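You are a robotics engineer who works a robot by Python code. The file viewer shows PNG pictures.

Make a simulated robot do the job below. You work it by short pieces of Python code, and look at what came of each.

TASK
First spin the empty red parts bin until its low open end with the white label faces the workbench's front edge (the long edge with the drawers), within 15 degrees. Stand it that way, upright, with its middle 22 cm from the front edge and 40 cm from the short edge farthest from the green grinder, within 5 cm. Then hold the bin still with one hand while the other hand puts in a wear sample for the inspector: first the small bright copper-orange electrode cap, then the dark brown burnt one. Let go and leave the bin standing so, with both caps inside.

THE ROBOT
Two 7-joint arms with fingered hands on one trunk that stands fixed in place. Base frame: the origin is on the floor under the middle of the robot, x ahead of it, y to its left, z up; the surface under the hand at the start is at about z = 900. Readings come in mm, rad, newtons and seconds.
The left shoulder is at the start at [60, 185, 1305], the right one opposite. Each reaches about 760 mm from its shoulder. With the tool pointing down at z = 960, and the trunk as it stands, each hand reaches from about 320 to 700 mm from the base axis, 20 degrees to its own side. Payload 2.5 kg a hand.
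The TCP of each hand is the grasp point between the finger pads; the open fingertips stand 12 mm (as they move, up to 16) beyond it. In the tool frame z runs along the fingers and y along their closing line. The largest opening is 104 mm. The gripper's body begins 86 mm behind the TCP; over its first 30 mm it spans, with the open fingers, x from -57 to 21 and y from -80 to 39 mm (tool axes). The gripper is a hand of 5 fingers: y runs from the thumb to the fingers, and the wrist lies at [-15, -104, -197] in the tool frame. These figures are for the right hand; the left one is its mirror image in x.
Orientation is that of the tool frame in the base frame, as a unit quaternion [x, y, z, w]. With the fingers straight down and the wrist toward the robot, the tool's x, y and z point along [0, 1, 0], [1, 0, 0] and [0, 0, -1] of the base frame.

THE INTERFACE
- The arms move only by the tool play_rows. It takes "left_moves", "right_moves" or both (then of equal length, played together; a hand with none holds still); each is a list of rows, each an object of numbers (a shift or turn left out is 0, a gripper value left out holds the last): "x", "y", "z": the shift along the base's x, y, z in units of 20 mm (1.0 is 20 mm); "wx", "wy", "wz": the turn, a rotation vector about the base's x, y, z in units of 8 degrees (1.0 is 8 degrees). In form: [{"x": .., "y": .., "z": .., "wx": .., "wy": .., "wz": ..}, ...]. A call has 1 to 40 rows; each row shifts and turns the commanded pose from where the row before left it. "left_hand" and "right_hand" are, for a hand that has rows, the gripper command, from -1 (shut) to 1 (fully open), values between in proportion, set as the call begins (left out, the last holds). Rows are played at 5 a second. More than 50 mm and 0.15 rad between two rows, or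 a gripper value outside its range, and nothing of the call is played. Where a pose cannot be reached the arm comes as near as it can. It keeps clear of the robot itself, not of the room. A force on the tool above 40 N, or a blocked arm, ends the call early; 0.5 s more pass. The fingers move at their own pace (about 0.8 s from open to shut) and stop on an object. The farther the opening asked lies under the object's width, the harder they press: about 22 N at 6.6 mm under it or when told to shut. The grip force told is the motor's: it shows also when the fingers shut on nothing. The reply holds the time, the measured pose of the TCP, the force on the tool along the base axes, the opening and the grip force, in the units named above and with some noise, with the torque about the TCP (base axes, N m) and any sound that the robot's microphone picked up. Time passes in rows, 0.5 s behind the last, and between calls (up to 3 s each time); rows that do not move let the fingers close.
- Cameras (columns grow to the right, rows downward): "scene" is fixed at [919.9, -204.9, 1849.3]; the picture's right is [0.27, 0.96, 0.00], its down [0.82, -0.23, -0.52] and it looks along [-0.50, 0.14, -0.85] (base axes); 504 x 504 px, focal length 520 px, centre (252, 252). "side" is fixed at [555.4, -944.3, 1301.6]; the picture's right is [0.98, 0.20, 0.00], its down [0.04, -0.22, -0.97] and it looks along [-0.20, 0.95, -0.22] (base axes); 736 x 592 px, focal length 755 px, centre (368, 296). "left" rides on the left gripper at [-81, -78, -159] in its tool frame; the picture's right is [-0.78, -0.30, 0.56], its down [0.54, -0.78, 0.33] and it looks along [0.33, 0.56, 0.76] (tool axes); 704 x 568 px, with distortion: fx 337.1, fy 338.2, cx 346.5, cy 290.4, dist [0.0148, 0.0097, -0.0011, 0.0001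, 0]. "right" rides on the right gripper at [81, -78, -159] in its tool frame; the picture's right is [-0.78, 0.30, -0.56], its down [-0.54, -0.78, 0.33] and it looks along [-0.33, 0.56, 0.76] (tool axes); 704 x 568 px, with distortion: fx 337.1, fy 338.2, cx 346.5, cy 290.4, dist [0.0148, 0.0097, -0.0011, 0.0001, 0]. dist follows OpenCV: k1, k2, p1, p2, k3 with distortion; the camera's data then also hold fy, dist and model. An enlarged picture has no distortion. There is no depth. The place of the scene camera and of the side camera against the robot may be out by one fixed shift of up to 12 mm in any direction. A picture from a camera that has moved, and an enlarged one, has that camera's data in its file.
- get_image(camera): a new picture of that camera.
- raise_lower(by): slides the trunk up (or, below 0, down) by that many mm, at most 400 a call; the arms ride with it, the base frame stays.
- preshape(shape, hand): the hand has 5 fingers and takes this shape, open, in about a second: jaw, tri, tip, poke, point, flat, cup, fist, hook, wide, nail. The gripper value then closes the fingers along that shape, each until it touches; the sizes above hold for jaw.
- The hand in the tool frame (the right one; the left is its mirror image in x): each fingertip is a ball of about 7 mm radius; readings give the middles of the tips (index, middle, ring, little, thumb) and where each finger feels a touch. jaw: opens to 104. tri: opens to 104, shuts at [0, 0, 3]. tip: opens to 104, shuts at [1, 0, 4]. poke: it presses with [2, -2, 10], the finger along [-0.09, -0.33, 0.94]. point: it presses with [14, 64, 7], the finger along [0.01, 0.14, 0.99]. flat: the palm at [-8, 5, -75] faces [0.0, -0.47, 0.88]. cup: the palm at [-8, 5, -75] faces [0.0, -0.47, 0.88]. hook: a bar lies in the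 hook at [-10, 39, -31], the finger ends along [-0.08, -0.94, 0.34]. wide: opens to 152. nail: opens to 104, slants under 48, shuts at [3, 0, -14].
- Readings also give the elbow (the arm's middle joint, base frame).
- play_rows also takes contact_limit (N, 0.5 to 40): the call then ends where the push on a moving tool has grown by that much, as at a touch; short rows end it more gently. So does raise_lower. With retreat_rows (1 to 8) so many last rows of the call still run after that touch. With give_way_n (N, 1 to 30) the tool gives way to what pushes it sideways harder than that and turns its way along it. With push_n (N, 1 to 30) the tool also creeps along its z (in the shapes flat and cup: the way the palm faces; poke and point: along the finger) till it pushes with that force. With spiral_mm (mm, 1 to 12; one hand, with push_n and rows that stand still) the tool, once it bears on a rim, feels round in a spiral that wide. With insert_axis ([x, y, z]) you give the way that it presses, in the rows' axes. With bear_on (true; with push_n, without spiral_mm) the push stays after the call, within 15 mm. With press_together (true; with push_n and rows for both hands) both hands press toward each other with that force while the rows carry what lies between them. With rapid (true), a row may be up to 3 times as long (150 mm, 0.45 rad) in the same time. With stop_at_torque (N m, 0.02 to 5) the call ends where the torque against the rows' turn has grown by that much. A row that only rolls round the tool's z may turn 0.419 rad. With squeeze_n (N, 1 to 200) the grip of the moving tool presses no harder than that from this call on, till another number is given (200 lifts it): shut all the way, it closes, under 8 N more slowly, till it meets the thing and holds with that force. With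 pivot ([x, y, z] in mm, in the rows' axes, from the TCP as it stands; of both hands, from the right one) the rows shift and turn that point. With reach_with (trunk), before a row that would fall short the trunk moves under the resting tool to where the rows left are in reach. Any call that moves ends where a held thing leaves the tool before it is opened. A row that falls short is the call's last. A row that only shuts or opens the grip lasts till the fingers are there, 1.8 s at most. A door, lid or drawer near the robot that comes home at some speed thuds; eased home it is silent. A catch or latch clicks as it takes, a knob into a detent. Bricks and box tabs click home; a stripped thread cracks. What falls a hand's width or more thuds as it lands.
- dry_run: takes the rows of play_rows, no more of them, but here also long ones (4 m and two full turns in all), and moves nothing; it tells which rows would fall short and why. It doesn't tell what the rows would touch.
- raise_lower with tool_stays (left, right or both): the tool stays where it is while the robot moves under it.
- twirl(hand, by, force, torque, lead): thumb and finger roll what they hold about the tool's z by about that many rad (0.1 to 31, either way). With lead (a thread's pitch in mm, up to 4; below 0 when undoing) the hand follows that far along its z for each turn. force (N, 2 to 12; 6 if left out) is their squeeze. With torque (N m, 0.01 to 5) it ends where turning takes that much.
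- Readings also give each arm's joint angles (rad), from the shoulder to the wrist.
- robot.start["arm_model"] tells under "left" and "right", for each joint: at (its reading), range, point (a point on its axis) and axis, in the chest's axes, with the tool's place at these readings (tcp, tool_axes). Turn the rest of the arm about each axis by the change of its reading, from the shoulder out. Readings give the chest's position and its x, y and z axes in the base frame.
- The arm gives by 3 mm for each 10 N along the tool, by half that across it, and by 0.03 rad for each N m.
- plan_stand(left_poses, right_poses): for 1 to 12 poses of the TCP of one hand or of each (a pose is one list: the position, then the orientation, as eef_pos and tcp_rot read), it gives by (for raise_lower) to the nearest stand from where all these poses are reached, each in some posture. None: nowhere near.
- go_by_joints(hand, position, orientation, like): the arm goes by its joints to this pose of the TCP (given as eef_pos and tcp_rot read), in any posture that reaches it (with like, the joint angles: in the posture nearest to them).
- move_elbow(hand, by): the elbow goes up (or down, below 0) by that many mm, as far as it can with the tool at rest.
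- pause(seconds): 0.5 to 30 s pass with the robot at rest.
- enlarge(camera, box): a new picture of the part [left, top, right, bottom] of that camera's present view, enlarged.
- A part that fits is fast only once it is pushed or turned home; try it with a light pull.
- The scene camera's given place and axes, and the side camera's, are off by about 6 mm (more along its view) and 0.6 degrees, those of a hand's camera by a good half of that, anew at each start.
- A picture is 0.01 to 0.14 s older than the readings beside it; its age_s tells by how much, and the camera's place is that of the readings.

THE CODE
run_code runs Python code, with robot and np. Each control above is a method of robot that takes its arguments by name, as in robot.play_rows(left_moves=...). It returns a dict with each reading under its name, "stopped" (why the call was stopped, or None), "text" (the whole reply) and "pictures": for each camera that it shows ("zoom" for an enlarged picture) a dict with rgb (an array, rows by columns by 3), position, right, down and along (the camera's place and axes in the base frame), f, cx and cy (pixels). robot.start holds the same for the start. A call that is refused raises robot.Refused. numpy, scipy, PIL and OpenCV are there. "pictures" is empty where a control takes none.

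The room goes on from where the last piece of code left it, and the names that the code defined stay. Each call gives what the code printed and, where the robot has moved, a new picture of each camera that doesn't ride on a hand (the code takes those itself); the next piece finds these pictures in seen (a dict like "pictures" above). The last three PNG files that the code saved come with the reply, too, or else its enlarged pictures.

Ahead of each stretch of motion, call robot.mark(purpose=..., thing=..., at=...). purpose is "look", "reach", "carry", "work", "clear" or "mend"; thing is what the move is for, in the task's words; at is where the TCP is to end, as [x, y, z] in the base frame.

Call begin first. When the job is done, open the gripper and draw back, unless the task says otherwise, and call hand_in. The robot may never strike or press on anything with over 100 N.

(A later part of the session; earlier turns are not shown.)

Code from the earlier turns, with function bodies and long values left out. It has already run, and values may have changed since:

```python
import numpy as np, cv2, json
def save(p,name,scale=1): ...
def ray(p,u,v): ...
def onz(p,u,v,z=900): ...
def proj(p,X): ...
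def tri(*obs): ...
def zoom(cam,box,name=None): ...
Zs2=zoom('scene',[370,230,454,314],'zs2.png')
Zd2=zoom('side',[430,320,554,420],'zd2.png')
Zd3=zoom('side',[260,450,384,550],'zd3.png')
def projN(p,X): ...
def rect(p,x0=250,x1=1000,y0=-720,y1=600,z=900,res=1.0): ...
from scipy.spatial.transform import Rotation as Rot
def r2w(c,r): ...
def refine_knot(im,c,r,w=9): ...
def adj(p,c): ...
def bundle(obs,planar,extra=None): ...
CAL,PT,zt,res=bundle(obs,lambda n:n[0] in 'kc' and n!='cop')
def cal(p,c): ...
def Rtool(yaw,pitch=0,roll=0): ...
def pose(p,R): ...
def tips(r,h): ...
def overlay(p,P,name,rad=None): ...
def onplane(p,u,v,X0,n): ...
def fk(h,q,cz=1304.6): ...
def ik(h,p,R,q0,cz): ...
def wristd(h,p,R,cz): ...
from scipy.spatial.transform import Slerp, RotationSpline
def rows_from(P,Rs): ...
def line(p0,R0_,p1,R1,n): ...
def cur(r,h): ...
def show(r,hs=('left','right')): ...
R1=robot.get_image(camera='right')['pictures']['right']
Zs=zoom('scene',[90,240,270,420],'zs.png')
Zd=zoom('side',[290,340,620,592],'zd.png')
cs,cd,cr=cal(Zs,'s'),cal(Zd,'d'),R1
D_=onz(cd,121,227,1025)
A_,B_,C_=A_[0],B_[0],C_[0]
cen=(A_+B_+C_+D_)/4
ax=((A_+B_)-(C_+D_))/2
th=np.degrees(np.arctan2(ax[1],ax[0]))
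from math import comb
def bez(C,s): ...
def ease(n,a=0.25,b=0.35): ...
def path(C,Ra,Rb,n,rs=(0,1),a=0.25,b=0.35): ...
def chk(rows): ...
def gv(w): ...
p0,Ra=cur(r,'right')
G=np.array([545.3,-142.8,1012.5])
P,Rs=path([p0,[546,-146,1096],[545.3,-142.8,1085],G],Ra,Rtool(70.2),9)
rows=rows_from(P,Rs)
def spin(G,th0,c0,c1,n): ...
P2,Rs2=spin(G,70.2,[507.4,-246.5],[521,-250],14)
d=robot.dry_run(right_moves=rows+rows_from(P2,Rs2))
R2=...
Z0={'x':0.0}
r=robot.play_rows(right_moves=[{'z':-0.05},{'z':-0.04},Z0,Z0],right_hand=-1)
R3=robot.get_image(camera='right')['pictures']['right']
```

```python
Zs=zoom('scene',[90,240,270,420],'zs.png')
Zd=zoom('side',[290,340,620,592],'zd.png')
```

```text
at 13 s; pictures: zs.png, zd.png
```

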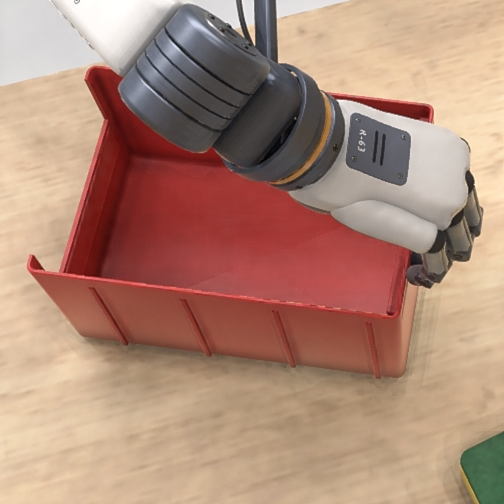

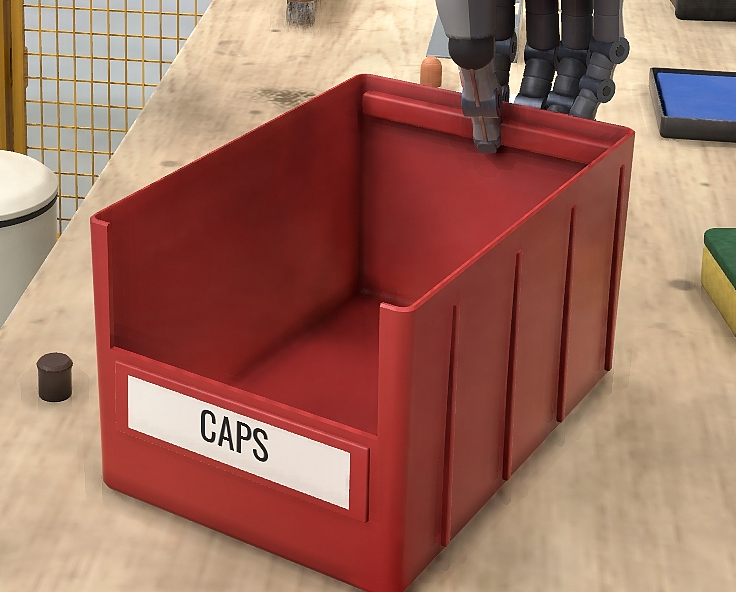

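```python
cs,cd=cal(Zs,'s'),cal(Zd,'d')
A_=tri((cs,432,105),(cd,360,74),(R3,241,265));B_=tri((cs,402,319),(cd,634,129));C_=tri((cs,28,269),(cd,412,310));D_=tri((cs,89,66),(cd,91,217))
print(A_,B_,C_,D_)
A_,B_,C_,D_=A_[0],B_[0],C_[0],D_[0]
cen=(A_+B_+C_+D_)/4; ax=((A_+B_)-(C_+D_))/2; th=np.degrees(np.arctan2(ax[1],ax[0])); print(cen,th,np.linalg.norm(ax),np.linalg.norm(A_-B_),np.linalg.norm(C_-D_))
G,Ra=cur(r,'right')
def spin(G,Ra,th0,c0,c1,n,kk=0.55):
    s=ease(n,0.25,0.3); off=G-np.r_[c0,0]
    P=[];Rs=[];Cs=[]
    for a in s:
        Rz=Rot.from_euler('z',-th0*a,degrees=True); k=min(1,a/kk); k=1-(1-k)**2; c=np.array(c0)+(np.array(c1)-np.array(c0))*k
        P.append(np.r_[c,0]+Rz.apply(off)); Rs.append(Rz*Ra); Cs.append((c,th0*(1-a)))
    return P,Rs,Cs
P2,Rs2,Cs=spin(G,Ra,th,cen[:2],[522,-250],14,0.8)
def dist_bin(pt,c,t):
    l=Rot.from_euler('z',-t,degrees=True).apply(np.r_[np.array(pt)-c,0])[:2]; return np.linalg.norm(np.clip(np.abs(l)-[117,76],0,None))
for p,(c,t) in zip(P2,Cs): print(p.round(),c.round(),round(t),'cap',round(dist_bin([346.6,-248],c,t)-9),'sponge',round(dist_bin([662,-70],c,t)),round(dist_bin([675,-150],c,t)))
rows=rows_from(P2,Rs2); print(chk(rows)); print(robot.dry_run(right_moves=rows)['text'])
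```

```text
(array([ 478.4, -112.4, 1025.4]), [1.9, 1.1, 2.3]) (array([ 613. , -166.7, 1022.4]), [0.8, 0.8]) (array([ 519.7, -381.7, 1024.7]), [0.6, 0.6]) (array([ 385.5, -323.8, 1026.8]), [0.1, 0.1])
[ 499.15  -246.15  1024.825] 66.41010838941466 232.64838813110225 145.1711059405418 146.1727060705931
[ 546. -144. 1010.] [ 499. -246.] 66 cap 54 sponge 110 62
[ 550. -146. 1010.] [ 501. -246.] 65 cap 54 sponge 111 60
[ 559. -150. 1010.] [ 504. -247.] 61 cap 52 sponge 115 58
[ 572. -156. 1010.] [ 507. -248.] 56 cap 48 sponge 117 58
[ 584. -164. 1010.] [ 511. -248.] 50 cap 41 sponge 116 64
[ 596. -172. 1010.] [ 514. -249.] 44 cap 32 sponge 113 67
[ 606. -181. 1010.] [ 517. -249.] 38 cap 25 sponge 108 68
[ 614. -191. 1010.] [ 519. -249.] 33 cap 24 sponge 100 68
[ 621. -201. 1010.] [ 521. -250.] 27 cap 29 sponge 93 66
[ 627. -212. 1010.] [ 522. -250.] 21 cap 37 sponge 89 62
[ 630. -223. 1010.] [ 522. -250.] 15 cap 43 sponge 89 57
[ 633. -233. 1010.] [ 522. -250.] 9 cap 47 sponge 93 50
[ 634. -243. 1010.] [ 522. -250.] 5 cap 49 sponge 99 45
[ 634. -249. 1010.] [ 522. -250.] 1 cap 49 sponge 104 43
[ 634. -252. 1010.] [ 522. -250.] 0 cap 49 sponge 107 43
(np.float64(14.743001397802779), np.float64(0.10159099274423569))
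every row is in reach
right fingertips at the last pose, as now bent (base frame): [[643.0, -244.0, 1008.0], [643.0, -261.0, 1008.0], [644.0, -277.0, 1011.0], [644.0, -293.0, 1023.0], [630.0, -250.0, 1009.0]]
at 13 s; pictures: scene, side
```

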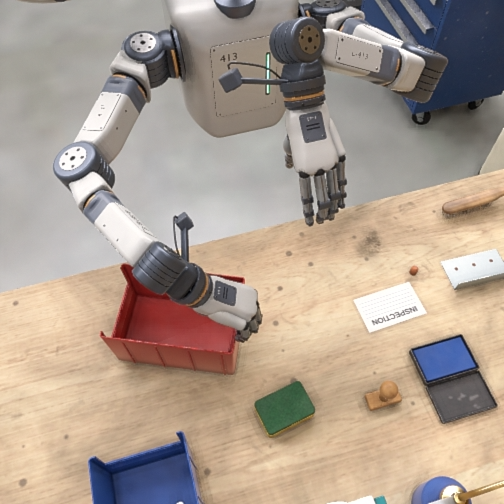

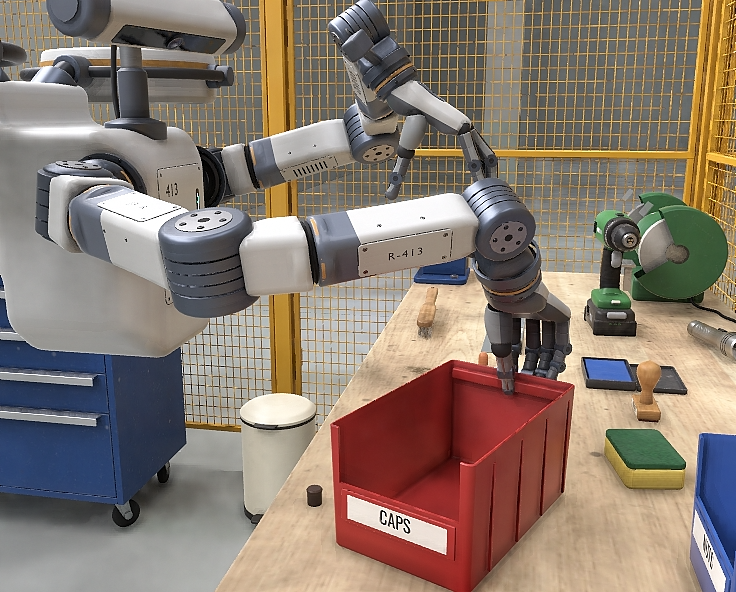

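```python
P2,Rs2,Cs=spin(G,Ra,th+1.5,cen[:2],[522,-250],15,0.8)
rows=rows_from(P2,Rs2)
robot.mark(purpose='work',thing='red parts bin',at=P2[-1].round().tolist())
r=robot.play_rows(right_moves=rows); show(r); print(r.get('right_touch'))
R4=robot.get_image(camera='right')['pictures']['right']; save(R4,'r4.png')
L4=robot.get_image(camera='left')['pictures']['left']; save(L4,'l4.png')
Zd=zoom('side',[290,340,620,592],'zd.png')
```

```text
t 16.1 stopped None chest [0.1, -0.3, 1207.6]
left [ 446.8   -1.9 1205.6] yaw 0.1 z [ 0.    -0.003 -1.   ] F [-0.1, -0.5, 0.4] T [0.01, 0.01, -0.03] w 103.6 g 0.1 q [1.799, 0.269, -1.107, 1.679, 1.183, -1.932, 1.244] elb [317.0, 238.1, 1278.1]
right [ 633.  -253.6 1010.8] yaw 2.4 z [-0.003 -0.003 -1.   ] F [-0.3, -0.4, 0.4] T [0.0, 0.03, 0.12] w 3.9 g 22.6 q [1.504, 0.698, -1.436, 1.058, 1.26, -1.018, 0.368] elb [278.7, -342.0, 1196.1]
[[7.0, 3.7, 1.9], [-11.2, 2.7, 3.0], [-27.3, 1.5, 0.4], [-42.1, 1.5, -12.4], [-0.8, -0.1, 2.4]]
at 16 s; pictures: scene, side, r4.png, l4.png, zd.png
```

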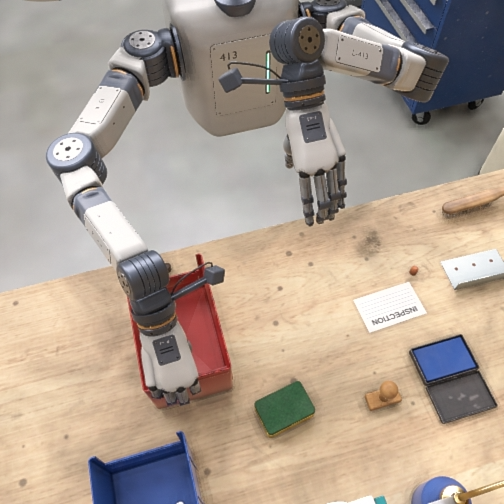

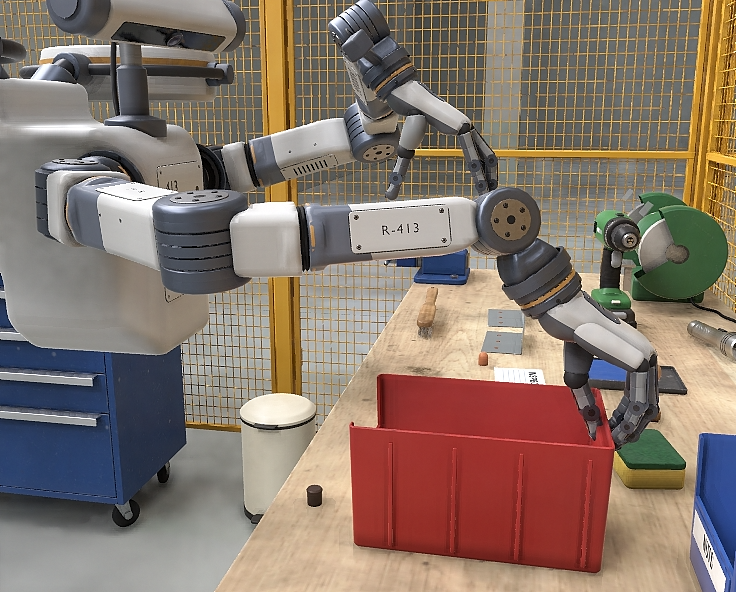

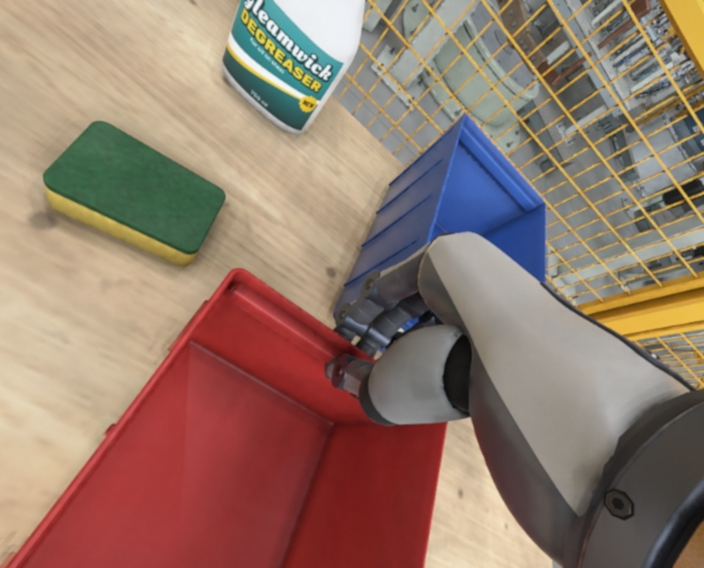

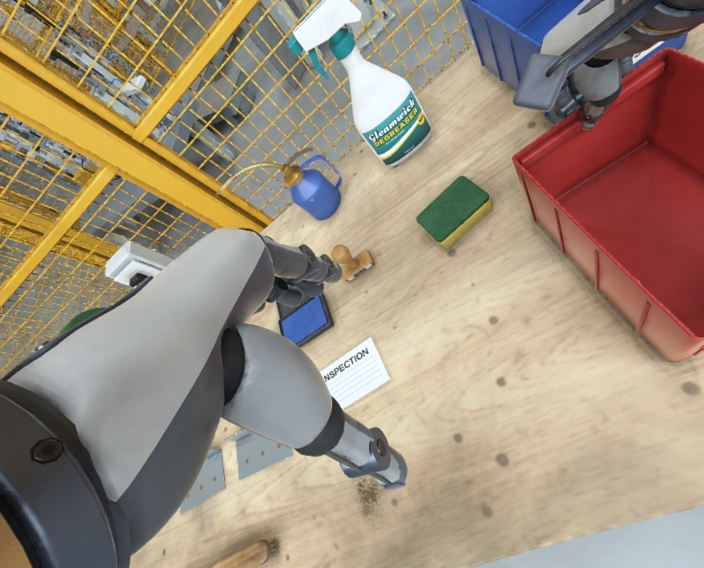

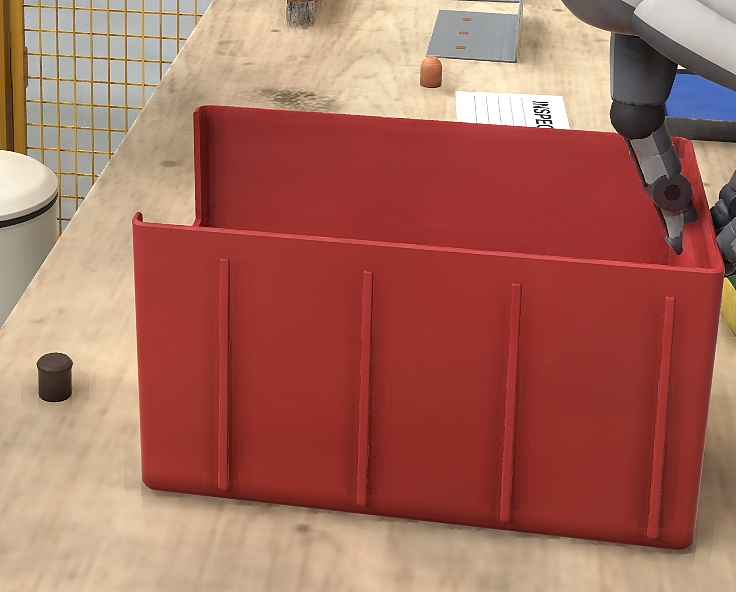

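```python
cd=cal(Zd,'d'); cs=cal(seen['scene'],'s')
A_=tri((cd,692,140),(R4,235,268),(L4,513,157),(cs,231,369)); B_=tri((cd,723,270),(L4,668,48)); D_=tri((cd,198,107),(cs,200.5,256)); C_=onz(cd,134,223,1025)
print(A_,B_,C_,D_)
A_,B_,D_=A_[0],B_[0],D_[0]
cen=(A_+B_+C_+D_)/4; ax=((A_+B_)-(C_+D_))/2; th=np.degrees(np.arctan2(ax[1],ax[0])); print(cen,th)
print('bottom',onplane(cd,148,489,C_,np.array([0,1.,0])),onplane(cd,690,549,B_,np.array([0,1.,0])))
# copper cap from several views
print(tri((cal(Zd2,'d'),316,230),(cal(Zs2,'s'),264,246)), tri((R2,269,39),(cal(Zs2,'s'),264,246),(cal(Zd2,'d'),316,230)))
for nm,p,uvs in (('cop',cal(Zd2,'d'),[(287,235),(345,235),(316,188),(316,271)]),('dark',cal(Zd3,'d'),[(281,300),(370,300),(275,236),(373,236),(325,226),(325,337)])):
    X0=PT[nm]; print(nm,[onplane(p,*uv,X0,np.array([0,1.,0])).round(1) for uv in uvs])
```

```text
(array([ 637. , -178.9, 1022.4]), [0.9, 3.1, 1.9, 1.6]) (array([ 635.1, -327.2, 1024.8]), [0.3, 0.3]) [ 403.525 -322.913 1025.   ] (array([ 405.7, -177.8, 1023.9]), [2.6, 2.6])
[ 520.331 -251.703 1024.025] -0.6667633782012359
bottom [ 407.776 -322.913  903.762] [ 629.777 -327.2    904.204]
(array([499.9, 249.3, 911. ]), [0.8, 0.8]) (array([500.9, 248.3, 911.5]), [1.8, 0.5, 1.7])
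cop [array([491.2, 249.6, 909.4]), array([507.2, 249.6, 910.3]), array([498.9, 249.6, 923.5]), array([499.5, 249.6, 899.3])]
dark [array([ 338.4, -248. ,  904.3]), array([ 354.9, -248. ,  905.9]), array([ 337.6, -248. ,  916.8]), array([ 355.8, -248. ,  918.5]), array([ 347. , -248. ,  919.7]), array([ 346.4, -248. ,  897.8])]
at 16 s; pictures: none, as the robot has not moved
```

```python
def hand_spheres(h,w):
    S=[]; t=w/2+7
    S+=[(0,-t,2,7),(0,-t*.75-8,-20,10),(-3,-30-w/10,-50,12),(-3,-28,-70,15),(-3,-28,-88,17)]
    for x,dz in ((-6,0),(11,0),(28,-3),(44,-16)):
        S+=[(x,t,3+dz,7.5),(x,t+11,-14+dz,9),(x*1.05,36+w/4,-40+dz*.6,10),(x*1.05,32+w/8,-60+dz*.4,10),(x*1.03,27,-82+dz*.4,12)]
    for x in (-3,18,39):
        S+=[(x,10,-92,17),(x,-15,-103,18),(x*.8+3,-38,-115,20)]
    S+=[(15,-60,-138,36),(15,-80,-165,33),(-85,-85,-168,22),(-55,-82,-166,8),(-30,-80,-164,8)]
    S=np.array(S,float)
    if h=='right': S[:,0]*=-1
    return S
def body(h,q,cz,w):
    p,R,J=fk(h,q,cz); S=hand_spheres(h,w); out=[np.c_[p+R.apply(S[:,:3]),S[:,3]]]
    for a,b,rad in ((J[1],J[3],38),(J[3],J[5],33)):
        out.append(np.c_[np.linspace(a,b,10),np.full(10,rad)])
    out.append([[*J[3],52],[*J[5],42]])
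    return np.vstack(out)
BX=[((403,-181,900),(638,-175,1025)),((403,-329,900),(638,-323,1025)),((633,-329,900),(638,-175,1025)),((401,-329,900),(407,-175,968)),((403,-191,900),(407,-175,1025)),((403,-329,900),(407,-313,1025))]
def dbox(B,lo,hi):
    d=np.linalg.norm(np.clip(np.maximum(np.array(lo)-B[:,:3],B[:,:3]-np.array(hi)),0,None),axis=1)-B[:,3]; return d.min()
def clear(P,Rs,q,w,verbose=True):
    cz=r['chest position'][2]; BR=body('right',np.array(r['right_joint angles']),cz,4); out=[]
    for p,R in zip(P,Rs):
        q,e=ik('left',np.array(p),R,q,cz); B=body('left',q,cz,w)
        da=(np.linalg.norm(B[:,None,:3]-BR[None,:,:3],axis=2)-B[:,None,3]-BR[None,:,3]).min()
        db=[round(dbox(B,*b)) for b in BX]
        if verbose: print(np.round(p),'ik',round(e,1),'arm',round(da),'bin L,R,back,front,flL,flR',db,'q',q.round(2))
    return q
print('low wall',onplane(cal(Zd,'d'),195,223,np.array([0,-190.,0]),np.array([0,1.,0])))
ql=np.array(r['left_joint angles'])
cop=np.array([499.8,249.0,915]); Rc=Rtool(-30)
Gc=cop-Rc.apply([1.8,0,0])
p0,Ra=cur(r,'left')
Pa,Rsa=path([p0,[480,150,1150],Gc+[0,0,130],Gc+[0,0,45]],Ra,Rc,12)
q=clear(Pa[::3],Rsa[::3],ql,40)
T1=np.array([470,-266,920.]); R1_=Rtool(-40)
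Pb,Rsb=path([Gc,Gc+[0,0,170],[460,-100,1100],[450,-250,1130],[468,-266,1040],T1],Rc,R1_,22)
q=clear(Pb,Rsb,q,16)
clear([T1],[R1_],q,34)
Rd=Rot.from_euler('y',-12,degrees=True)*Rtool(-90)
print(Rd.apply([0,0,1]))
clear([[345,-248,914.5],[340,-248,960]],[Rd,Rd],q,36)
rows=rows_from(list(Pa)+list(Pb),Rsa+Rsb); print(len(rows),chk(rows)); print(robot.dry_run(left_moves=rows)['text'])
```

```text
low wall [ 403.878 -190.     969.226]
[ 447.   -2. 1206.] ik 0.0 arm 148 bin L,R,back,front,flL,flR [236, 354, 284, 286, 242, 352] q [ 1.8   0.27 -1.11  1.68  1.18 -1.93  1.24]
[ 462.   68. 1175.] ik 0.0 arm 203 bin L,R,back,front,flL,flR [269, 402, 305, 314, 280, 401] q [ 1.68  0.54 -1.07  1.84  1.19 -1.82  1.06]
[ 482.  162. 1110.] ik 0.0 arm 285 bin L,R,back,front,flL,flR [327, 471, 347, 359, 341, 467] q [ 1.44  0.92 -1.03  1.9   1.24 -1.49  0.63]
[ 496.  233. 1021.] ik 0.0 arm 294 bin L,R,back,front,flL,flR [373, 521, 386, 400, 382, 511] q [ 1.2   1.12 -1.06  1.78  1.35 -1.13  0.16]
[499. 247. 960.] ik 0.0 arm 294 bin L,R,back,front,flL,flR [383, 527, 396, 401, 383, 518] q [ 1.07  1.13 -1.1   1.69  1.38 -0.96 -0.02]
[499. 247. 915.] ik 0.0 arm 294 bin L,R,back,front,flL,flR [374, 521, 400, 386, 374, 511] q [ 0.98  1.11 -1.14  1.65  1.34 -0.84 -0.04]
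[499. 247. 923.] ik 0.0 arm 294 bin L,R,back,front,flL,flR [375, 522, 400, 388, 375, 512] q [ 1.    1.11 -1.13  1.66  1.34 -0.87 -0.04]
[499. 244. 941.] ik 0.0 arm 294 bin L,R,back,front,flL,flR [376, 521, 397, 392, 376, 511] q [ 1.03  1.12 -1.12  1.68  1.35 -0.91 -0.02]
[497. 233. 966.] ik 0.0 arm 294 bin L,R,back,front,flL,flR [372, 516, 386, 391, 372, 506] q [ 1.08  1.11 -1.1   1.72  1.35 -0.98  0.03]
[495. 212. 992.] ik 0.0 arm 294 bin L,R,back,front,flL,flR [351, 499, 367, 376, 361, 492] q [ 1.14  1.08 -1.09  1.78  1.33 -1.06  0.11]
[ 492.  182. 1015.] ik 0.0 arm 294 bin L,R,back,front,flL,flR [322, 470, 340, 350, 342, 472] q [ 1.21  1.02 -1.09  1.82  1.3  -1.15  0.21]
[ 488.  147. 1034.] ik 0.0 arm 274 bin L,R,back,front,flL,flR [290, 437, 311, 321, 310, 441] q [ 1.27  0.94 -1.09  1.86  1.27 -1.22  0.31]
[ 485.  111. 1049.] ik 0.0 arm 235 bin L,R,back,front,flL,flR [257, 402, 282, 289, 277, 406] q [ 1.32  0.84 -1.1   1.87  1.23 -1.29  0.41]
[ 481.   73. 1061.] ik 0.0 arm 197 bin L,R,back,front,flL,flR [224, 367, 254, 257, 243, 371] q [ 1.37  0.73 -1.12  1.87  1.2  -1.34  0.5 ]
[ 477.   35. 1071.] ik 0.0 arm 159 bin L,R,back,front,flL,flR [190, 331, 228, 227, 208, 336] q [ 1.41  0.61 -1.14  1.84  1.17 -1.38  0.57]
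[ 474.   -4. 1078.] ik 0.0 arm 123 bin L,R,back,front,flL,flR [156, 295, 204, 197, 174, 300] q [ 1.45  0.48 -1.17  1.79  1.14 -1.41  0.63]
[ 471.  -44. 1083.] ik 0.0 arm 87 bin L,R,back,front,flL,flR [123, 260, 185, 171, 141, 263] q [ 1.48  0.36 -1.19  1.72  1.12 -1.43  0.68]
[ 468.  -83. 1086.] ik 0.0 arm 56 bin L,R,back,front,flL,flR [90, 223, 169, 148, 112, 227] q [ 1.5   0.23 -1.22  1.63  1.09 -1.43  0.71]
[ 465. -123. 1086.] ik 0.0 arm 33 bin L,R,back,front,flL,flR [62, 186, 154, 131, 89, 190] q [ 1.52  0.09 -1.24  1.52  1.07 -1.41  0.73]
[ 463. -162. 1081.] ik 0.0 arm 10 bin L,R,back,front,flL,flR [46, 148, 143, 115, 66, 153] q [ 1.54 -0.04 -1.26  1.39  1.04 -1.38  0.73]
[ 462. -200. 1070.] ik 0.0 arm 6 bin L,R,back,front,flL,flR [37, 109, 135, 102, 54, 117] q [ 1.53 -0.17 -1.29  1.23  1.02 -1.33  0.72]
[ 463. -232. 1049.] ik 0.0 arm 23 bin L,R,back,front,flL,flR [38, 70, 122, 83, 52, 87] q [ 1.51 -0.29 -1.33  1.07  0.99 -1.26  0.69]
[ 465. -252. 1019.] ik 0.0 arm 4 bin L,R,back,front,flL,flR [40, 41, 106, 60, 57, 73] q [ 1.46 -0.38 -1.37  0.94  0.96 -1.18  0.66]
[ 467. -261.  988.] ik 1.4 arm 12 bin L,R,back,front,flL,flR [47, 23, 97, 44, 51, 67] q [ 1.5  -0.4  -1.57  0.87  1.1  -1.02  0.7 ]
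[ 469. -265.  961.] ik 4.7 arm 33 bin L,R,back,front,flL,flR [38, 22, 96, 37, 43, 62] q [ 1.42 -0.4  -1.57  0.86  1.03 -0.98  0.7 ]
[ 469. -266.  941.] ik 6.5 arm 51 bin L,R,back,front,flL,flR [21, 22, 95, 29, 24, 61] q [ 1.36 -0.4  -1.57  0.84  0.97 -0.95  0.7 ]
[ 470. -266.  927.] ik 7.7 arm 64 bin L,R,back,front,flL,flR [11, 22, 95, 23, 12, 60] q [ 1.32 -0.4  -1.57  0.83  0.94 -0.93  0.69]
[ 470. -266.  920.] ik 8.2 arm 70 bin L,R,back,front,flL,flR [5, 23, 96, 22, 6, 60] q [ 1.3  -0.4  -1.57  0.82  0.92 -0.92  0.69]
[ 470. -266.  920.] ik 8.2 arm 70 bin L,R,back,front,flL,flR [5, 20, 92, 21, 6, 60] q [ 1.3  -0.4  -1.57  0.82  0.92 -0.92  0.69]
[ 0.208  0.    -0.978]
[ 345. -248.  914.] ik 0.0 arm 122 bin L,R,back,front,flL,flR [37, 28, 240, 8, 33, 21] q [ 1.35 -0.19 -1.71  1.41  1.09 -0.82  0.12]
[ 340 -248  960] ik 0.0 arm 88 bin L,R,back,front,flL,flR [62, 31, 245, 17, 58, 25] q [ 1.44 -0.18 -1.64  1.48  1.15 -0.9   0.14]
35 (np.float64(45.0), np.float64(0.06821700624862702))
left hand would fall short: row 32, 33 (row 32: joint 2 at its end (1 is at the shoulder); short by 25.0 mm and 0.0 rad; no clear posture reaches the last pose from here; it does with the tool turned by [-0.175, -0.192, 0.0] rad about the base axes; with reach_with the robot looks for a place from which the rows are in reach)
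left fingertips at the last pose, as now bent (base frame): [[511.0, -308.0, 917.0], [522.0, -295.0, 916.0], [534.0, -283.0, 920.0], [541.0, -270.0, 939.0], [425.0, -228.0, 918.0]]
at 16 s; pictures: scene, side
```

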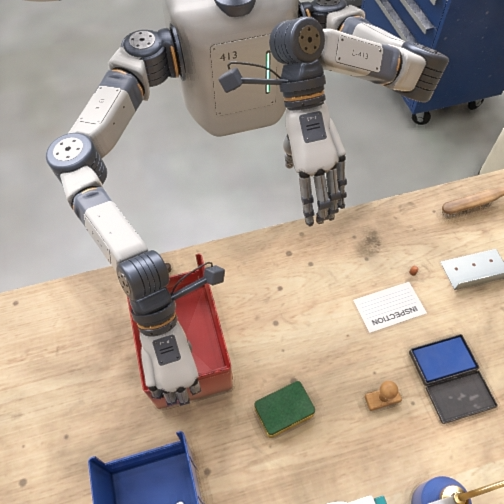

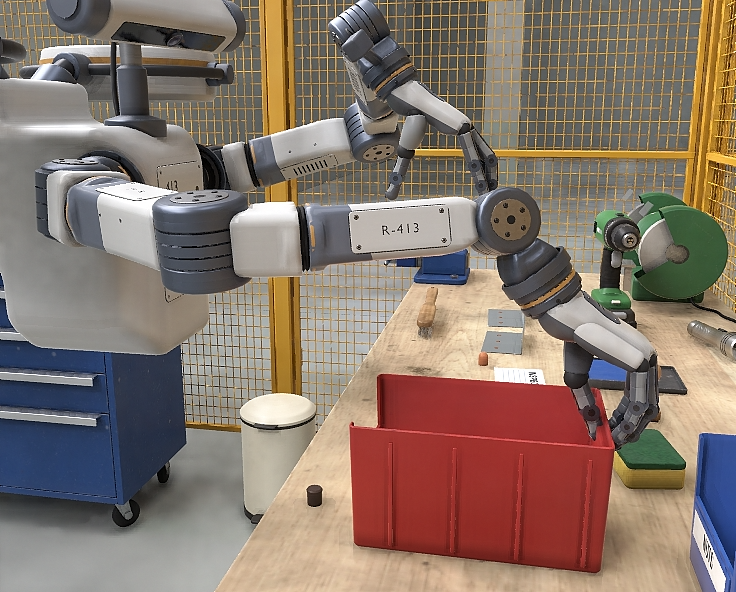

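```python
BX[3]=((401,-329,900),(407,-175,970))
cz=r['chest position'][2]; BR=body('right',np.array(r['right_joint angles']),cz,4)
def ev(p,R,w,q=np.array([1.35,-0.3,-1.55,1.1,0.9,-1.1,0.8])):
    q,e=ik('left',np.array(p,float),R,q,cz); B=body('left',q,cz,w)
    da=(np.linalg.norm(B[:,None,:3]-BR[None,:,:3],axis=2)-B[:,None,3]-BR[None,:,3]).min()
    return q,e,da,[dbox(B,*b) for b in BX]
def Rl(yaw,ly,lx=0): return Rot.from_euler('x',lx,degrees=True)*Rot.from_euler('y',-ly,degrees=True)*Rtool(yaw)
out=[]
for yaw in (-30,-45,-60,-75):
  for ly in (10,18,26):
    for x in (450,470,490):
      best=None
      for y in (-255,-263,-271,-279):
        R=Rl(yaw,ly); S=hand_spheres('left',30); B=np.c_[np.array([x,y,922])+R.apply(S[:,:3]),S[:,3]]
        m=min(dbox(B,*b) for b in BX)
        if best is None or m>best[0]: best=(m,y)
      q,e,da,db=ev([x,best[1],922],R,30)
      print(yaw,ly,x,best[1],'q2 %.2f e %.1f arm %d'%(q[1],e,da),np.round(db))
```

```text
-30 10 450 -255 q2 -0.38 e 0.0 arm 69 [  6.  31. 122.  -7.  -1.  44.]
-30 10 470 -271 q2 -0.40 e 11.2 arm 72 [  5.  24. 104.  11.  -2.  47.]
-30 10 490 -271 q2 -0.40 e 15.4 arm 74 [ 1. 27. 86. 29. -4. 60.]
-30 18 450 -255 q2 -0.38 e 0.0 arm 86 [  6.  31. 131. -12.  -4.  38.]
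-30 18 470 -271 q2 -0.40 e 8.6 arm 86 [  7.  22. 112.   4.  -1.  40.]
-30 18 490 -279 q2 -0.40 e 17.5 arm 78 [ 1. 21. 94. 20. -8. 48.]
-30 26 450 -255 q2 -0.39 e 0.0 arm 108 [ 11.  31. 140. -12.   3.  34.]
-30 26 470 -255 q2 -0.40 e 0.0 arm 99 [  5.  31. 120.  -5.  -5.  41.]
-30 26 490 -279 q2 -0.40 e 15.7 arm 83 [  3.  19. 102.  11.  -6.  42.]
-45 10 450 -263 q2 -0.35 e 0.0 arm 79 [  5.  15. 119.  -3.  -2.  35.]
-45 10 470 -271 q2 -0.40 e 1.8 arm 81 [  8.   8. 100.  17.   2.  43.]
-45 10 490 -271 q2 -0.40 e 7.1 arm 66 [ 3. 12. 82. 35.  5. 58.]
-45 18 450 -255 q2 -0.30 e 0.0 arm 100 [  2.  23. 128.  -9.  -5.  35.]
-45 18 470 -279 q2 -0.40 e 3.4 arm 93 [  9.   2. 109.   8.   0.  31.]
-45 18 490 -279 q2 -0.40 e 7.7 arm 76 [ 4.  5. 90. 25. -3. 44.]
-45 26 450 -255 q2 -0.31 e 0.0 arm 112 [  4.  23. 138. -12.  -6.  28.]
-45 26 470 -271 q2 -0.39 e 0.0 arm 97 [  8.   7. 118.  -1.  -0.  26.]
-45 26 490 -279 q2 -0.40 e 4.6 arm 82 [ 4.  3. 99. 15. -6. 36.]
-60 10 450 -271 q2 -0.35 e 0.0 arm 90 [  7.   1. 121.   4.   0.  26.]
-60 10 470 -263 q2 -0.35 e 0.0 arm 81 [  1.   9. 101.  24.   3.  46.]
-60 10 490 -263 q2 -0.40 e 0.0 arm 63 [ 1.  9. 81. 42. 17. 63.]
-60 18 450 -271 q2 -0.33 e 0.0 arm 102 [  4.   1. 130.  -3.  -3.  18.]
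-60 18 470 -271 q2 -0.35 e 0.0 arm 94 [  2.   1. 110.  14.  -5.  32.]
-60 18 490 -271 q2 -0.39 e 0.0 arm 75 [ 2.  1. 90. 33.  3. 48.]
-60 26 450 -255 q2 -0.26 e 0.0 arm 115 [ -1.  17. 137.  -8.  -5.  23.]
-60 26 470 -279 q2 -0.38 e 0.0 arm 104 [  6.  -7. 117.   4.  -3.  17.]
-60 26 490 -279 q2 -0.40 e 0.0 arm 88 [ 5. -7. 97. 21. -4. 34.]
-75 10 450 -263 q2 -0.33 e 0.0 arm 92 [  2.   6. 127.  11.   3.  25.]
-75 10 470 -263 q2 -0.38 e 0.0 arm 74 [  2.   6. 107.  30.  15.  43.]
-75 10 490 -263 q2 -0.40 e 5.4 arm 62 [-1. 10. 89. 46. 27. 60.]
-75 18 450 -271 q2 -0.32 e 0.0 arm 98 [  4.  -2. 134.   4.  -3.  11.]
-75 18 470 -263 q2 -0.32 e 0.0 arm 97 [ -2.   6. 114.  20.  -1.  33.]
-75 18 490 -263 q2 -0.36 e 0.0 arm 78 [-2.  6. 94. 39. 13. 50.]
-75 26 450 -271 q2 -0.31 e 0.0 arm 109 [  2.  -2. 138.  -4.  -5.   4.]
-75 26 470 -271 q2 -0.33 e 0.0 arm 106 [ -1.  -2. 118.  10.  -9.  19.]
-75 26 490 -271 q2 -0.36 e 0.0 arm 93 [-1. -2. 98. 27. -1. 36.]
at 16 s; pictures: none, as the robot has not moved
```

```python
def ovs(p,B):
    im=p['rgb'].copy()
    for s in B:
        uv=proj(p,s[:3]); d=(s[:3]-p['position'])@p['along']
        cv2.circle(im,(int(round(uv[0])),int(round(uv[1]))),int(round(s[3]*p['f']/d)),(0,255,0),1,cv2.LINE_AA)
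    return im
def hs(r,h,w):
    p,R=cur(r,h); S=hand_spheres(h,w); return np.c_[p+R.apply(S[:,:3]),S[:,3]]
Za=zoom('side',[420,170,720,460]); Zb_=zoom('scene',[240,10,390,230]); Zc=zoom('scene',[90,240,260,415]); Ze=zoom('side',[300,0,530,215])
save(np.hstack([ovs(cal(Za,'d'),hs(r,'right',0)),ovs(cal(Ze,'d'),hs(r,'left',104))]),'o1.png')
save(np.hstack([ovs(cal(Zb_,'s'),hs(r,'left',104)),ovs(cal(Zc,'s'),hs(r,'right',0))]),'o2.png',1.4)
```

```text
at 16 s; pictures: o1.png, o2.png
```

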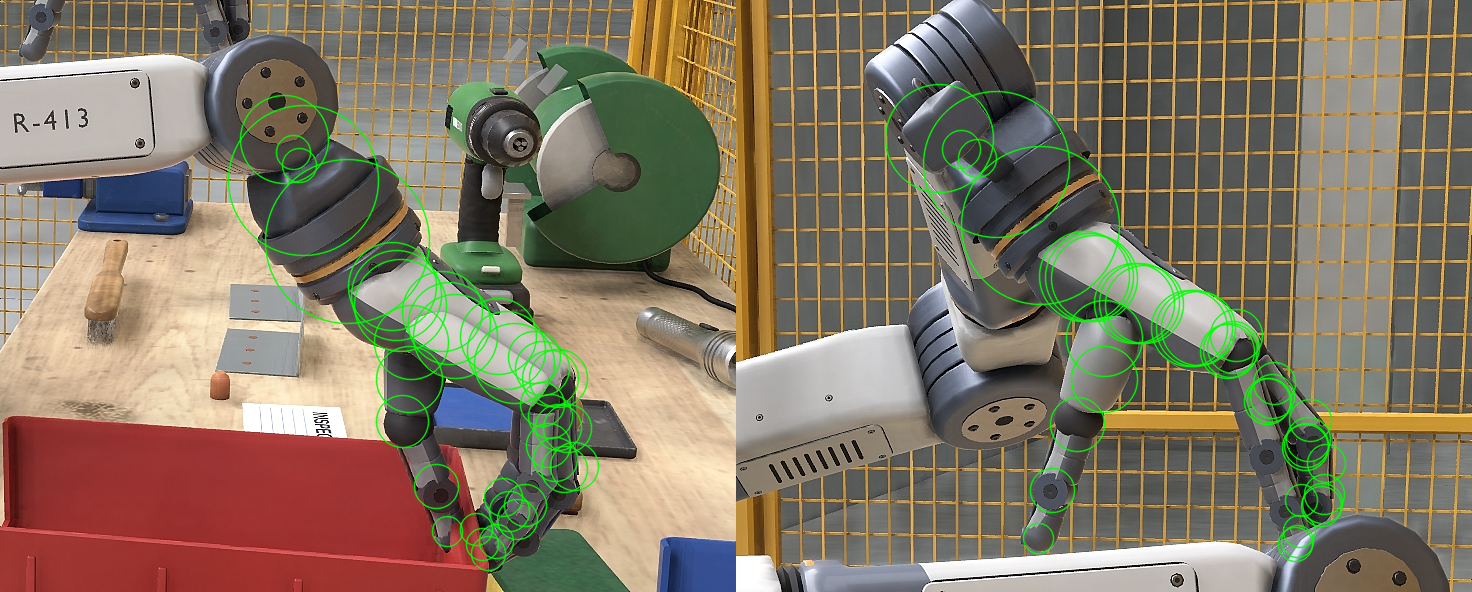

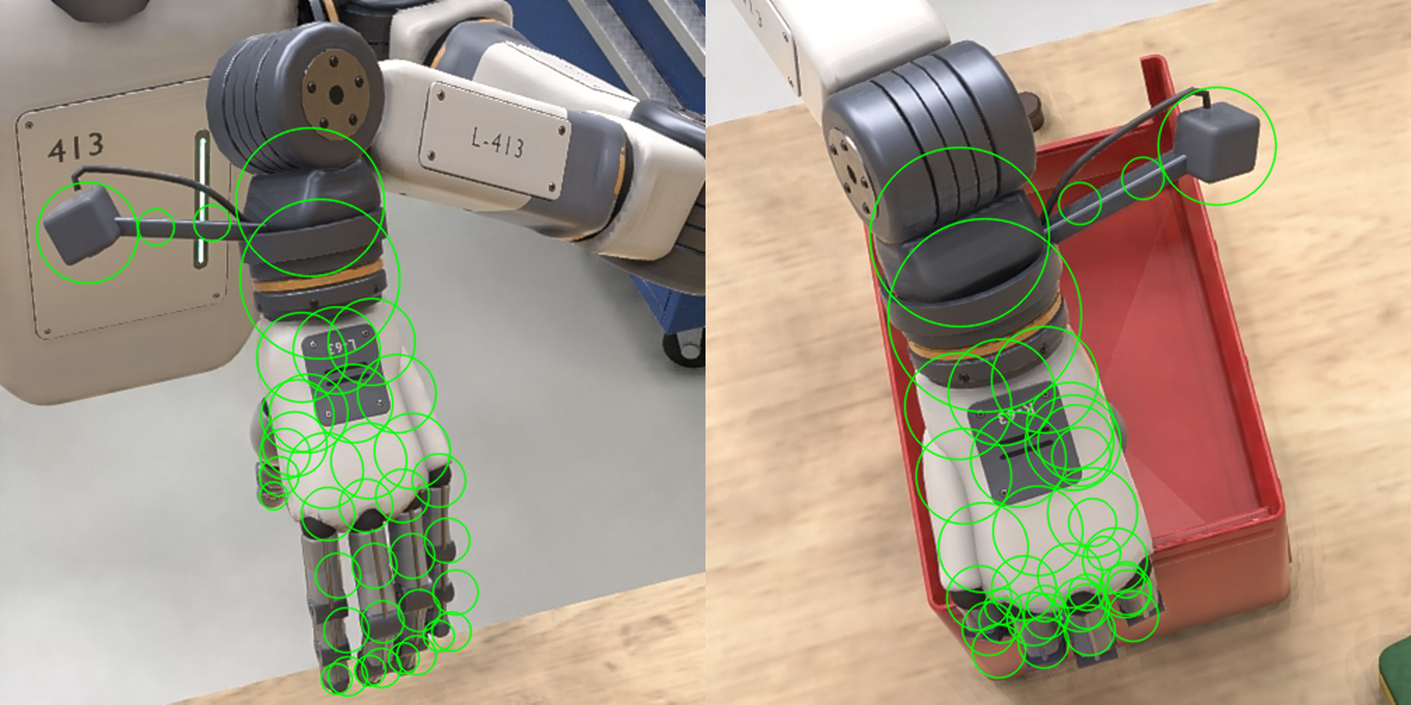

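```python
def hand_spheres(h,w):
    S=[]; t=w/2+7
    S+=[(0,-t,2,7),(0,-17-w*.34,-20,9.5),(-3,-28-w/10,-50,12),(-3,-28,-70,15),(-3,-26,-88,16)]
    for x,dz in ((-6,0),(11,0),(28,-3),(43,-16)):
        S+=[(x,t,3+dz,7.5),(x,t+13,-11+dz,8.5),(x*1.03,34+w/4,-36+dz*.6,9),(x*1.03,31+w/8,-58+dz*.4,9),(x,26,-82+dz*.4,11)]
    for x in (-3,17,37):
        S+=[(x,10,-92,15),(x,-15,-103,16),(x*.72+3,-38,-114,16)]
    for a in np.arange(0,360,30):
        c,s=np.cos(np.radians(a)),np.sin(np.radians(a))
        S.append((15+25*c,-53+25*s*.8,-131-25*s*.6,7))
    S+=[(15,-66,-147,33),(15,-80,-165,33),(-85,-85,-168,20),(-55,-82,-166,8),(-30,-80,-164,8)]
    S=np.array(S,float)
    if h=='right': S[:,0]*=-1
    return S
BR=body('right',np.array(r['right_joint angles']),cz,4)
from scipy.optimize import minimize
def q2min(p,R):
    w=np.array(p)+R.apply([15,-104,-197]); s=np.array([60,185,cz]); v=w-s; d=np.linalg.norm(v); a,b=270.8,260.8
    al=np.arccos(np.clip((a*a+d*d-b*b)/(2*a*d),-1,1)); return np.arcsin(v[1]/d)+al
def binclr(p,R,w):
    S=hand_spheres('left',w); B=np.c_[np.array(p)+R.apply(S[:,:3]),S[:,3]]; return np.array([dbox(B,*b) for b in BX])
q_,e_,_,_=ev([450,-255,922],Rl(-45,18),30); print(q_[1],q2min([450,-255,922],Rl(-45,18)))
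for z in (920,928,936):
  for qlim in (-0.28,):
    for y0 in (-20,-45,-70,-90):
        def f(x):
            R=Rl(x[2],x[3],x[4]); p=[x[0],x[1],z]; c=binclr(p,R,28)
            return 2*np.log(np.exp(-c/2).sum())+400*max(0,qlim-q2min(p,R))+0.004*(x[3]**2+x[4]**2)+0.01*(x[2]-y0)**2
        s=minimize(f,[465,-260,y0,10,0],method='Nelder-Mead',options={'maxfev':500,'initial_simplex':np.array([465,-260,y0,10,0])+np.vstack([np.zeros(5),np.eye(5)*8])})
        x=s.x; R=Rl(*x[2:]); print(z,y0,x.round(),binclr([x[0],x[1],z],R,28).round(),round(q2min([x[0],x[1],z],R),2))
```

```text
-0.3049357610428454 -0.37183701430357363
920 -20 [ 468. -241.  -17.    2.  -17.] [-14.  63. 106.  17.  -8.  81.] -0.28
920 -45 [ 447. -249.  -57.   11.   -3.] [ -2.  30. 127.  -1.  -1.  44.] -0.28
920 -70 [ 462. -235.  -77.   16.    1.] [  1.  37. 123.  15.   2.  48.] -0.28
920 -90 [ 451. -245.  -85.   12.   -4.] [  2.  31. 133.  14.   4.  36.] -0.28
928 -20 [ 465. -230.  -29.   -4.  -12.] [-11.  65.  99.  22.  11.  92.] -0.24
928 -45 [ 449. -247.  -61.    9.   -3.] [  3.  30. 124.   6.   5.  47.] -0.28
928 -70 [ 455. -245.  -75.   12.   -3.] [  6.  30. 125.  16.   8.  44.] -0.28
928 -90 [ 453. -247.  -84.   12.   -5.] [  6.  28. 131.  18.   8.  37.] -0.28
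936 -20 [ 442. -230.  -23.   -3.   -9.] [ -9.  67. 125.   2.   7.  78.] -0.28
936 -45 [ 458. -230.  -60.    8.    2.] [ 10.  45. 114.  18.  14.  62.] -0.28
936 -70 [ 456. -232.  -72.    9.    1.] [ 12.  40. 121.  20.  15.  54.] -0.28
936 -90 [ 458. -249.  -80.   12.   -4.] [ 12.  27. 126.  22.  14.  42.] -0.28
at 16 s; pictures: none, as the robot has not moved
```

```python
def dry(**k):
    t=robot.dry_run(**k)['text']; return [l for l in t.split('\n') if 'fingertips' not in l]
def into(T1,R1_,G0,R0_,n=20):
    return path([G0,G0+[0,0,170],[420,-100,1090],[400,-240,1100],T1+[-25,0,110],T1],R0_,R1_,n,rs=(0.05,0.75))
cands=[]
for z in (922,928):
  for qlim in (-0.30,-0.34,-0.38,-0.42):
    for y0 in (-55,-80):
        def f(x):
            R=Rl(x[2],x[3],x[4]); p=[x[0],x[1],z]; c=binclr(p,R,28)
            return 2*np.log(np.exp(-c/2).sum())+400*max(0,qlim-q2min(p,R))+0.004*(x[3]**2+x[4]**2)+0.01*(x[2]-y0)**2
        s=minimize(f,[465,-260,y0,10,0],method='Nelder-Mead',options={'maxfev':600,'initial_simplex':np.array([465,-260,y0,10,0])+np.vstack([np.zeros(5),np.eye(5)*8])})
        x=s.x; R=Rl(*x[2:]); T=np.array([x[0],x[1],z])
        Pb,Rsb=into(T,R,Gc,Rc); rows=rows_from(list(Pa)+list(Pb),Rsa+Rsb)
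        print(z,qlim,y0,x.round(),binclr(T,R,28).round(),round(q2min(T,R),2),dry(left_moves=rows)[0][:130])
```

```text
922 -0.3 -55 [ 449. -240.  -63.   11.    1.] [  3.  34. 126.   5.   3.  45.] -0.3 every row is in reach
922 -0.3 -80 [ 454. -241.  -83.   12.   -1.] [  5.  32. 130.  17.   7.  41.] -0.3 every row is in reach
922 -0.34 -55 [ 451. -237.  -67.    8.    4.] [  7.  35. 124.  10.   8.  46.] -0.34 every row is in reach
922 -0.34 -80 [ 453. -236.  -82.   10.    3.] [  8.  35. 130.  18.  10.  43.] -0.34 every row is in reach
922 -0.38 -55 [ 455. -236.  -67.    7.    6.] [ 10.  34. 118.  16.  12.  49.] -0.38 every row is in reach
922 -0.38 -80 [ 450. -235.  -80.    8.    5.] [ 12.  35. 129.  16.  14.  43.] -0.38 every row is in reach
922 -0.42 -55 [ 473. -244.  -57.    3.    2.] [ 7. 31. 94. 32. 22. 70.] -0.42 every row is in reach
922 -0.42 -80 [ 456. -229.  -79.    9.    9.] [ 14.  38. 125.  21.  18.  46.] -0.42 every row is in reach
928 -0.3 -55 [ 455. -240.  -64.   10.    1.] [  6.  34. 120.  12.   8.  49.] -0.3 every row is in reach
928 -0.3 -80 [ 455. -243.  -80.   11.   -1.] [  9.  30. 128.  18.  11.  42.] -0.3 every row is in reach
928 -0.34 -55 [ 456. -237.  -67.    9.    4.] [ 11.  34. 120.  15.  13.  48.] -0.34 every row is in reach
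928 -0.34 -80 [ 455. -240.  -80.   10.    2.] [ 13.  32. 127.  20.  15.  44.] -0.34 every row is in reach
928 -0.38 -55 [ 459. -239.  -67.    8.    5.] [ 15.  32. 115.  19.  17.  49.] -0.38 every row is in reach
928 -0.38 -80 [ 456. -236.  -80.   10.    5.] [ 16.  33. 126.  22.  19.  44.] -0.38 every row is in reach
928 -0.42 -55 [ 460. -237.  -67.    7.    8.] [ 18.  32. 113.  22.  21.  51.] -0.42 every row is in reach
928 -0.42 -80 [ 462. -234.  -77.    9.    8.] [ 18.  34. 118.  26.  24.  48.] -0.42 every row is in reach
at 16 s; pictures: scene, side
```

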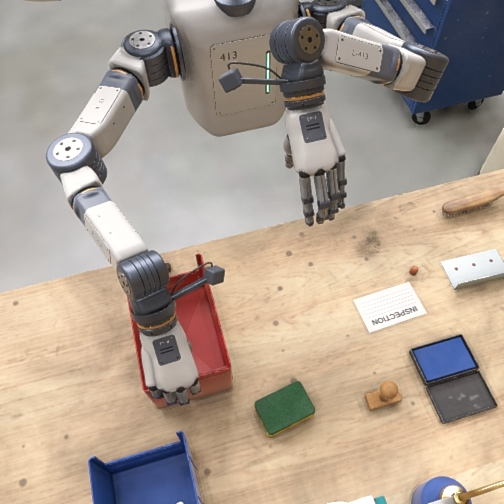

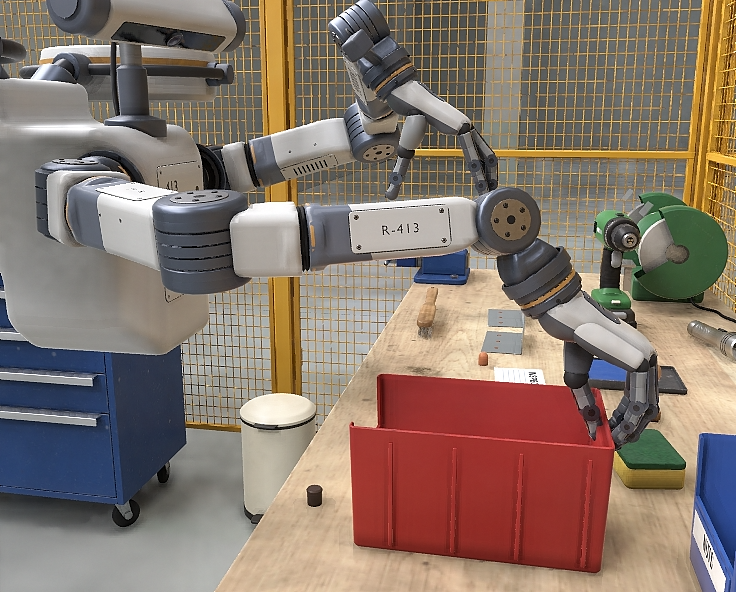

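```python
Rc=Rot.from_euler('z',40,degrees=True)*Rl(-85,8,0)
cop=np.array([499.8,249.0,911.5])
Gc=cop-Rc.apply([1.8,0,3]); print(Gc)
p0,Ra=cur(r,'left')
Pa,Rsa=path([p0,[480,150,1150],Gc+[0,0,130],Gc+[0,0,35]],Ra,Rc,13,rs=(0,0.9))
rows=rows_from(Pa,Rsa); print(chk(rows)); d=dry(left_moves=rows+[{'z':-1.75}]); print(d)
if d[0].startswith('every'):
    robot.mark(purpose='reach',thing='copper-orange electrode cap',at=Gc.round().tolist())
    r=robot.play_rows(left_moves=rows,left_hand=gv(42)); show(r); print(r['left_fingertips'])
    L5=robot.get_image(camera='left')['pictures']['left']; save(L5,'l5.png')
    Zd=zoom('side',[430,290,554,390],'zd.png'); Zs=zoom('scene',[365,215,465,315],'zs.png')
```

```text
[498.221 247.47  914.221]
(np.float64(36.812680980570505), np.float64(0.10650128855033036))
['every row is in reach']
t 19.2 stopped None chest [-0.2, -1.1, 1203.5]
left [498.2 247.5 948. ] yaw -44.8 z [ 0.106  0.092 -0.99 ] F [-0.4, 0.3, -0.3] T [0.02, -0.02, 0.02] w 42.4 g 0.1 q [1.096, 1.147, -1.175, 1.695, 1.449, -0.885, -0.346] elb [176.6, 421.4, 1153.5]
right [ 634.  -253.5 1011.9] yaw 2.4 z [-0.004 -0.002 -1.   ] F [0.3, -0.2, 0.6] T [0.08, 0.03, 0.11] w 4.0 g 22.2 q [1.538, 0.696, -1.487, 1.051, 1.299, -1.004, 0.368] elb [279.5, -342.7, 1200.4]
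[[-6.7, 28.6, 3.9], [11.3, 28.1, 4.3], [27.3, 29.4, -0.4], [41.5, 31.7, -11.7], [-0.2, -28.7, 2.6]]
at 19 s; pictures: scene, side, l5.png, zd.png, zs.png
```

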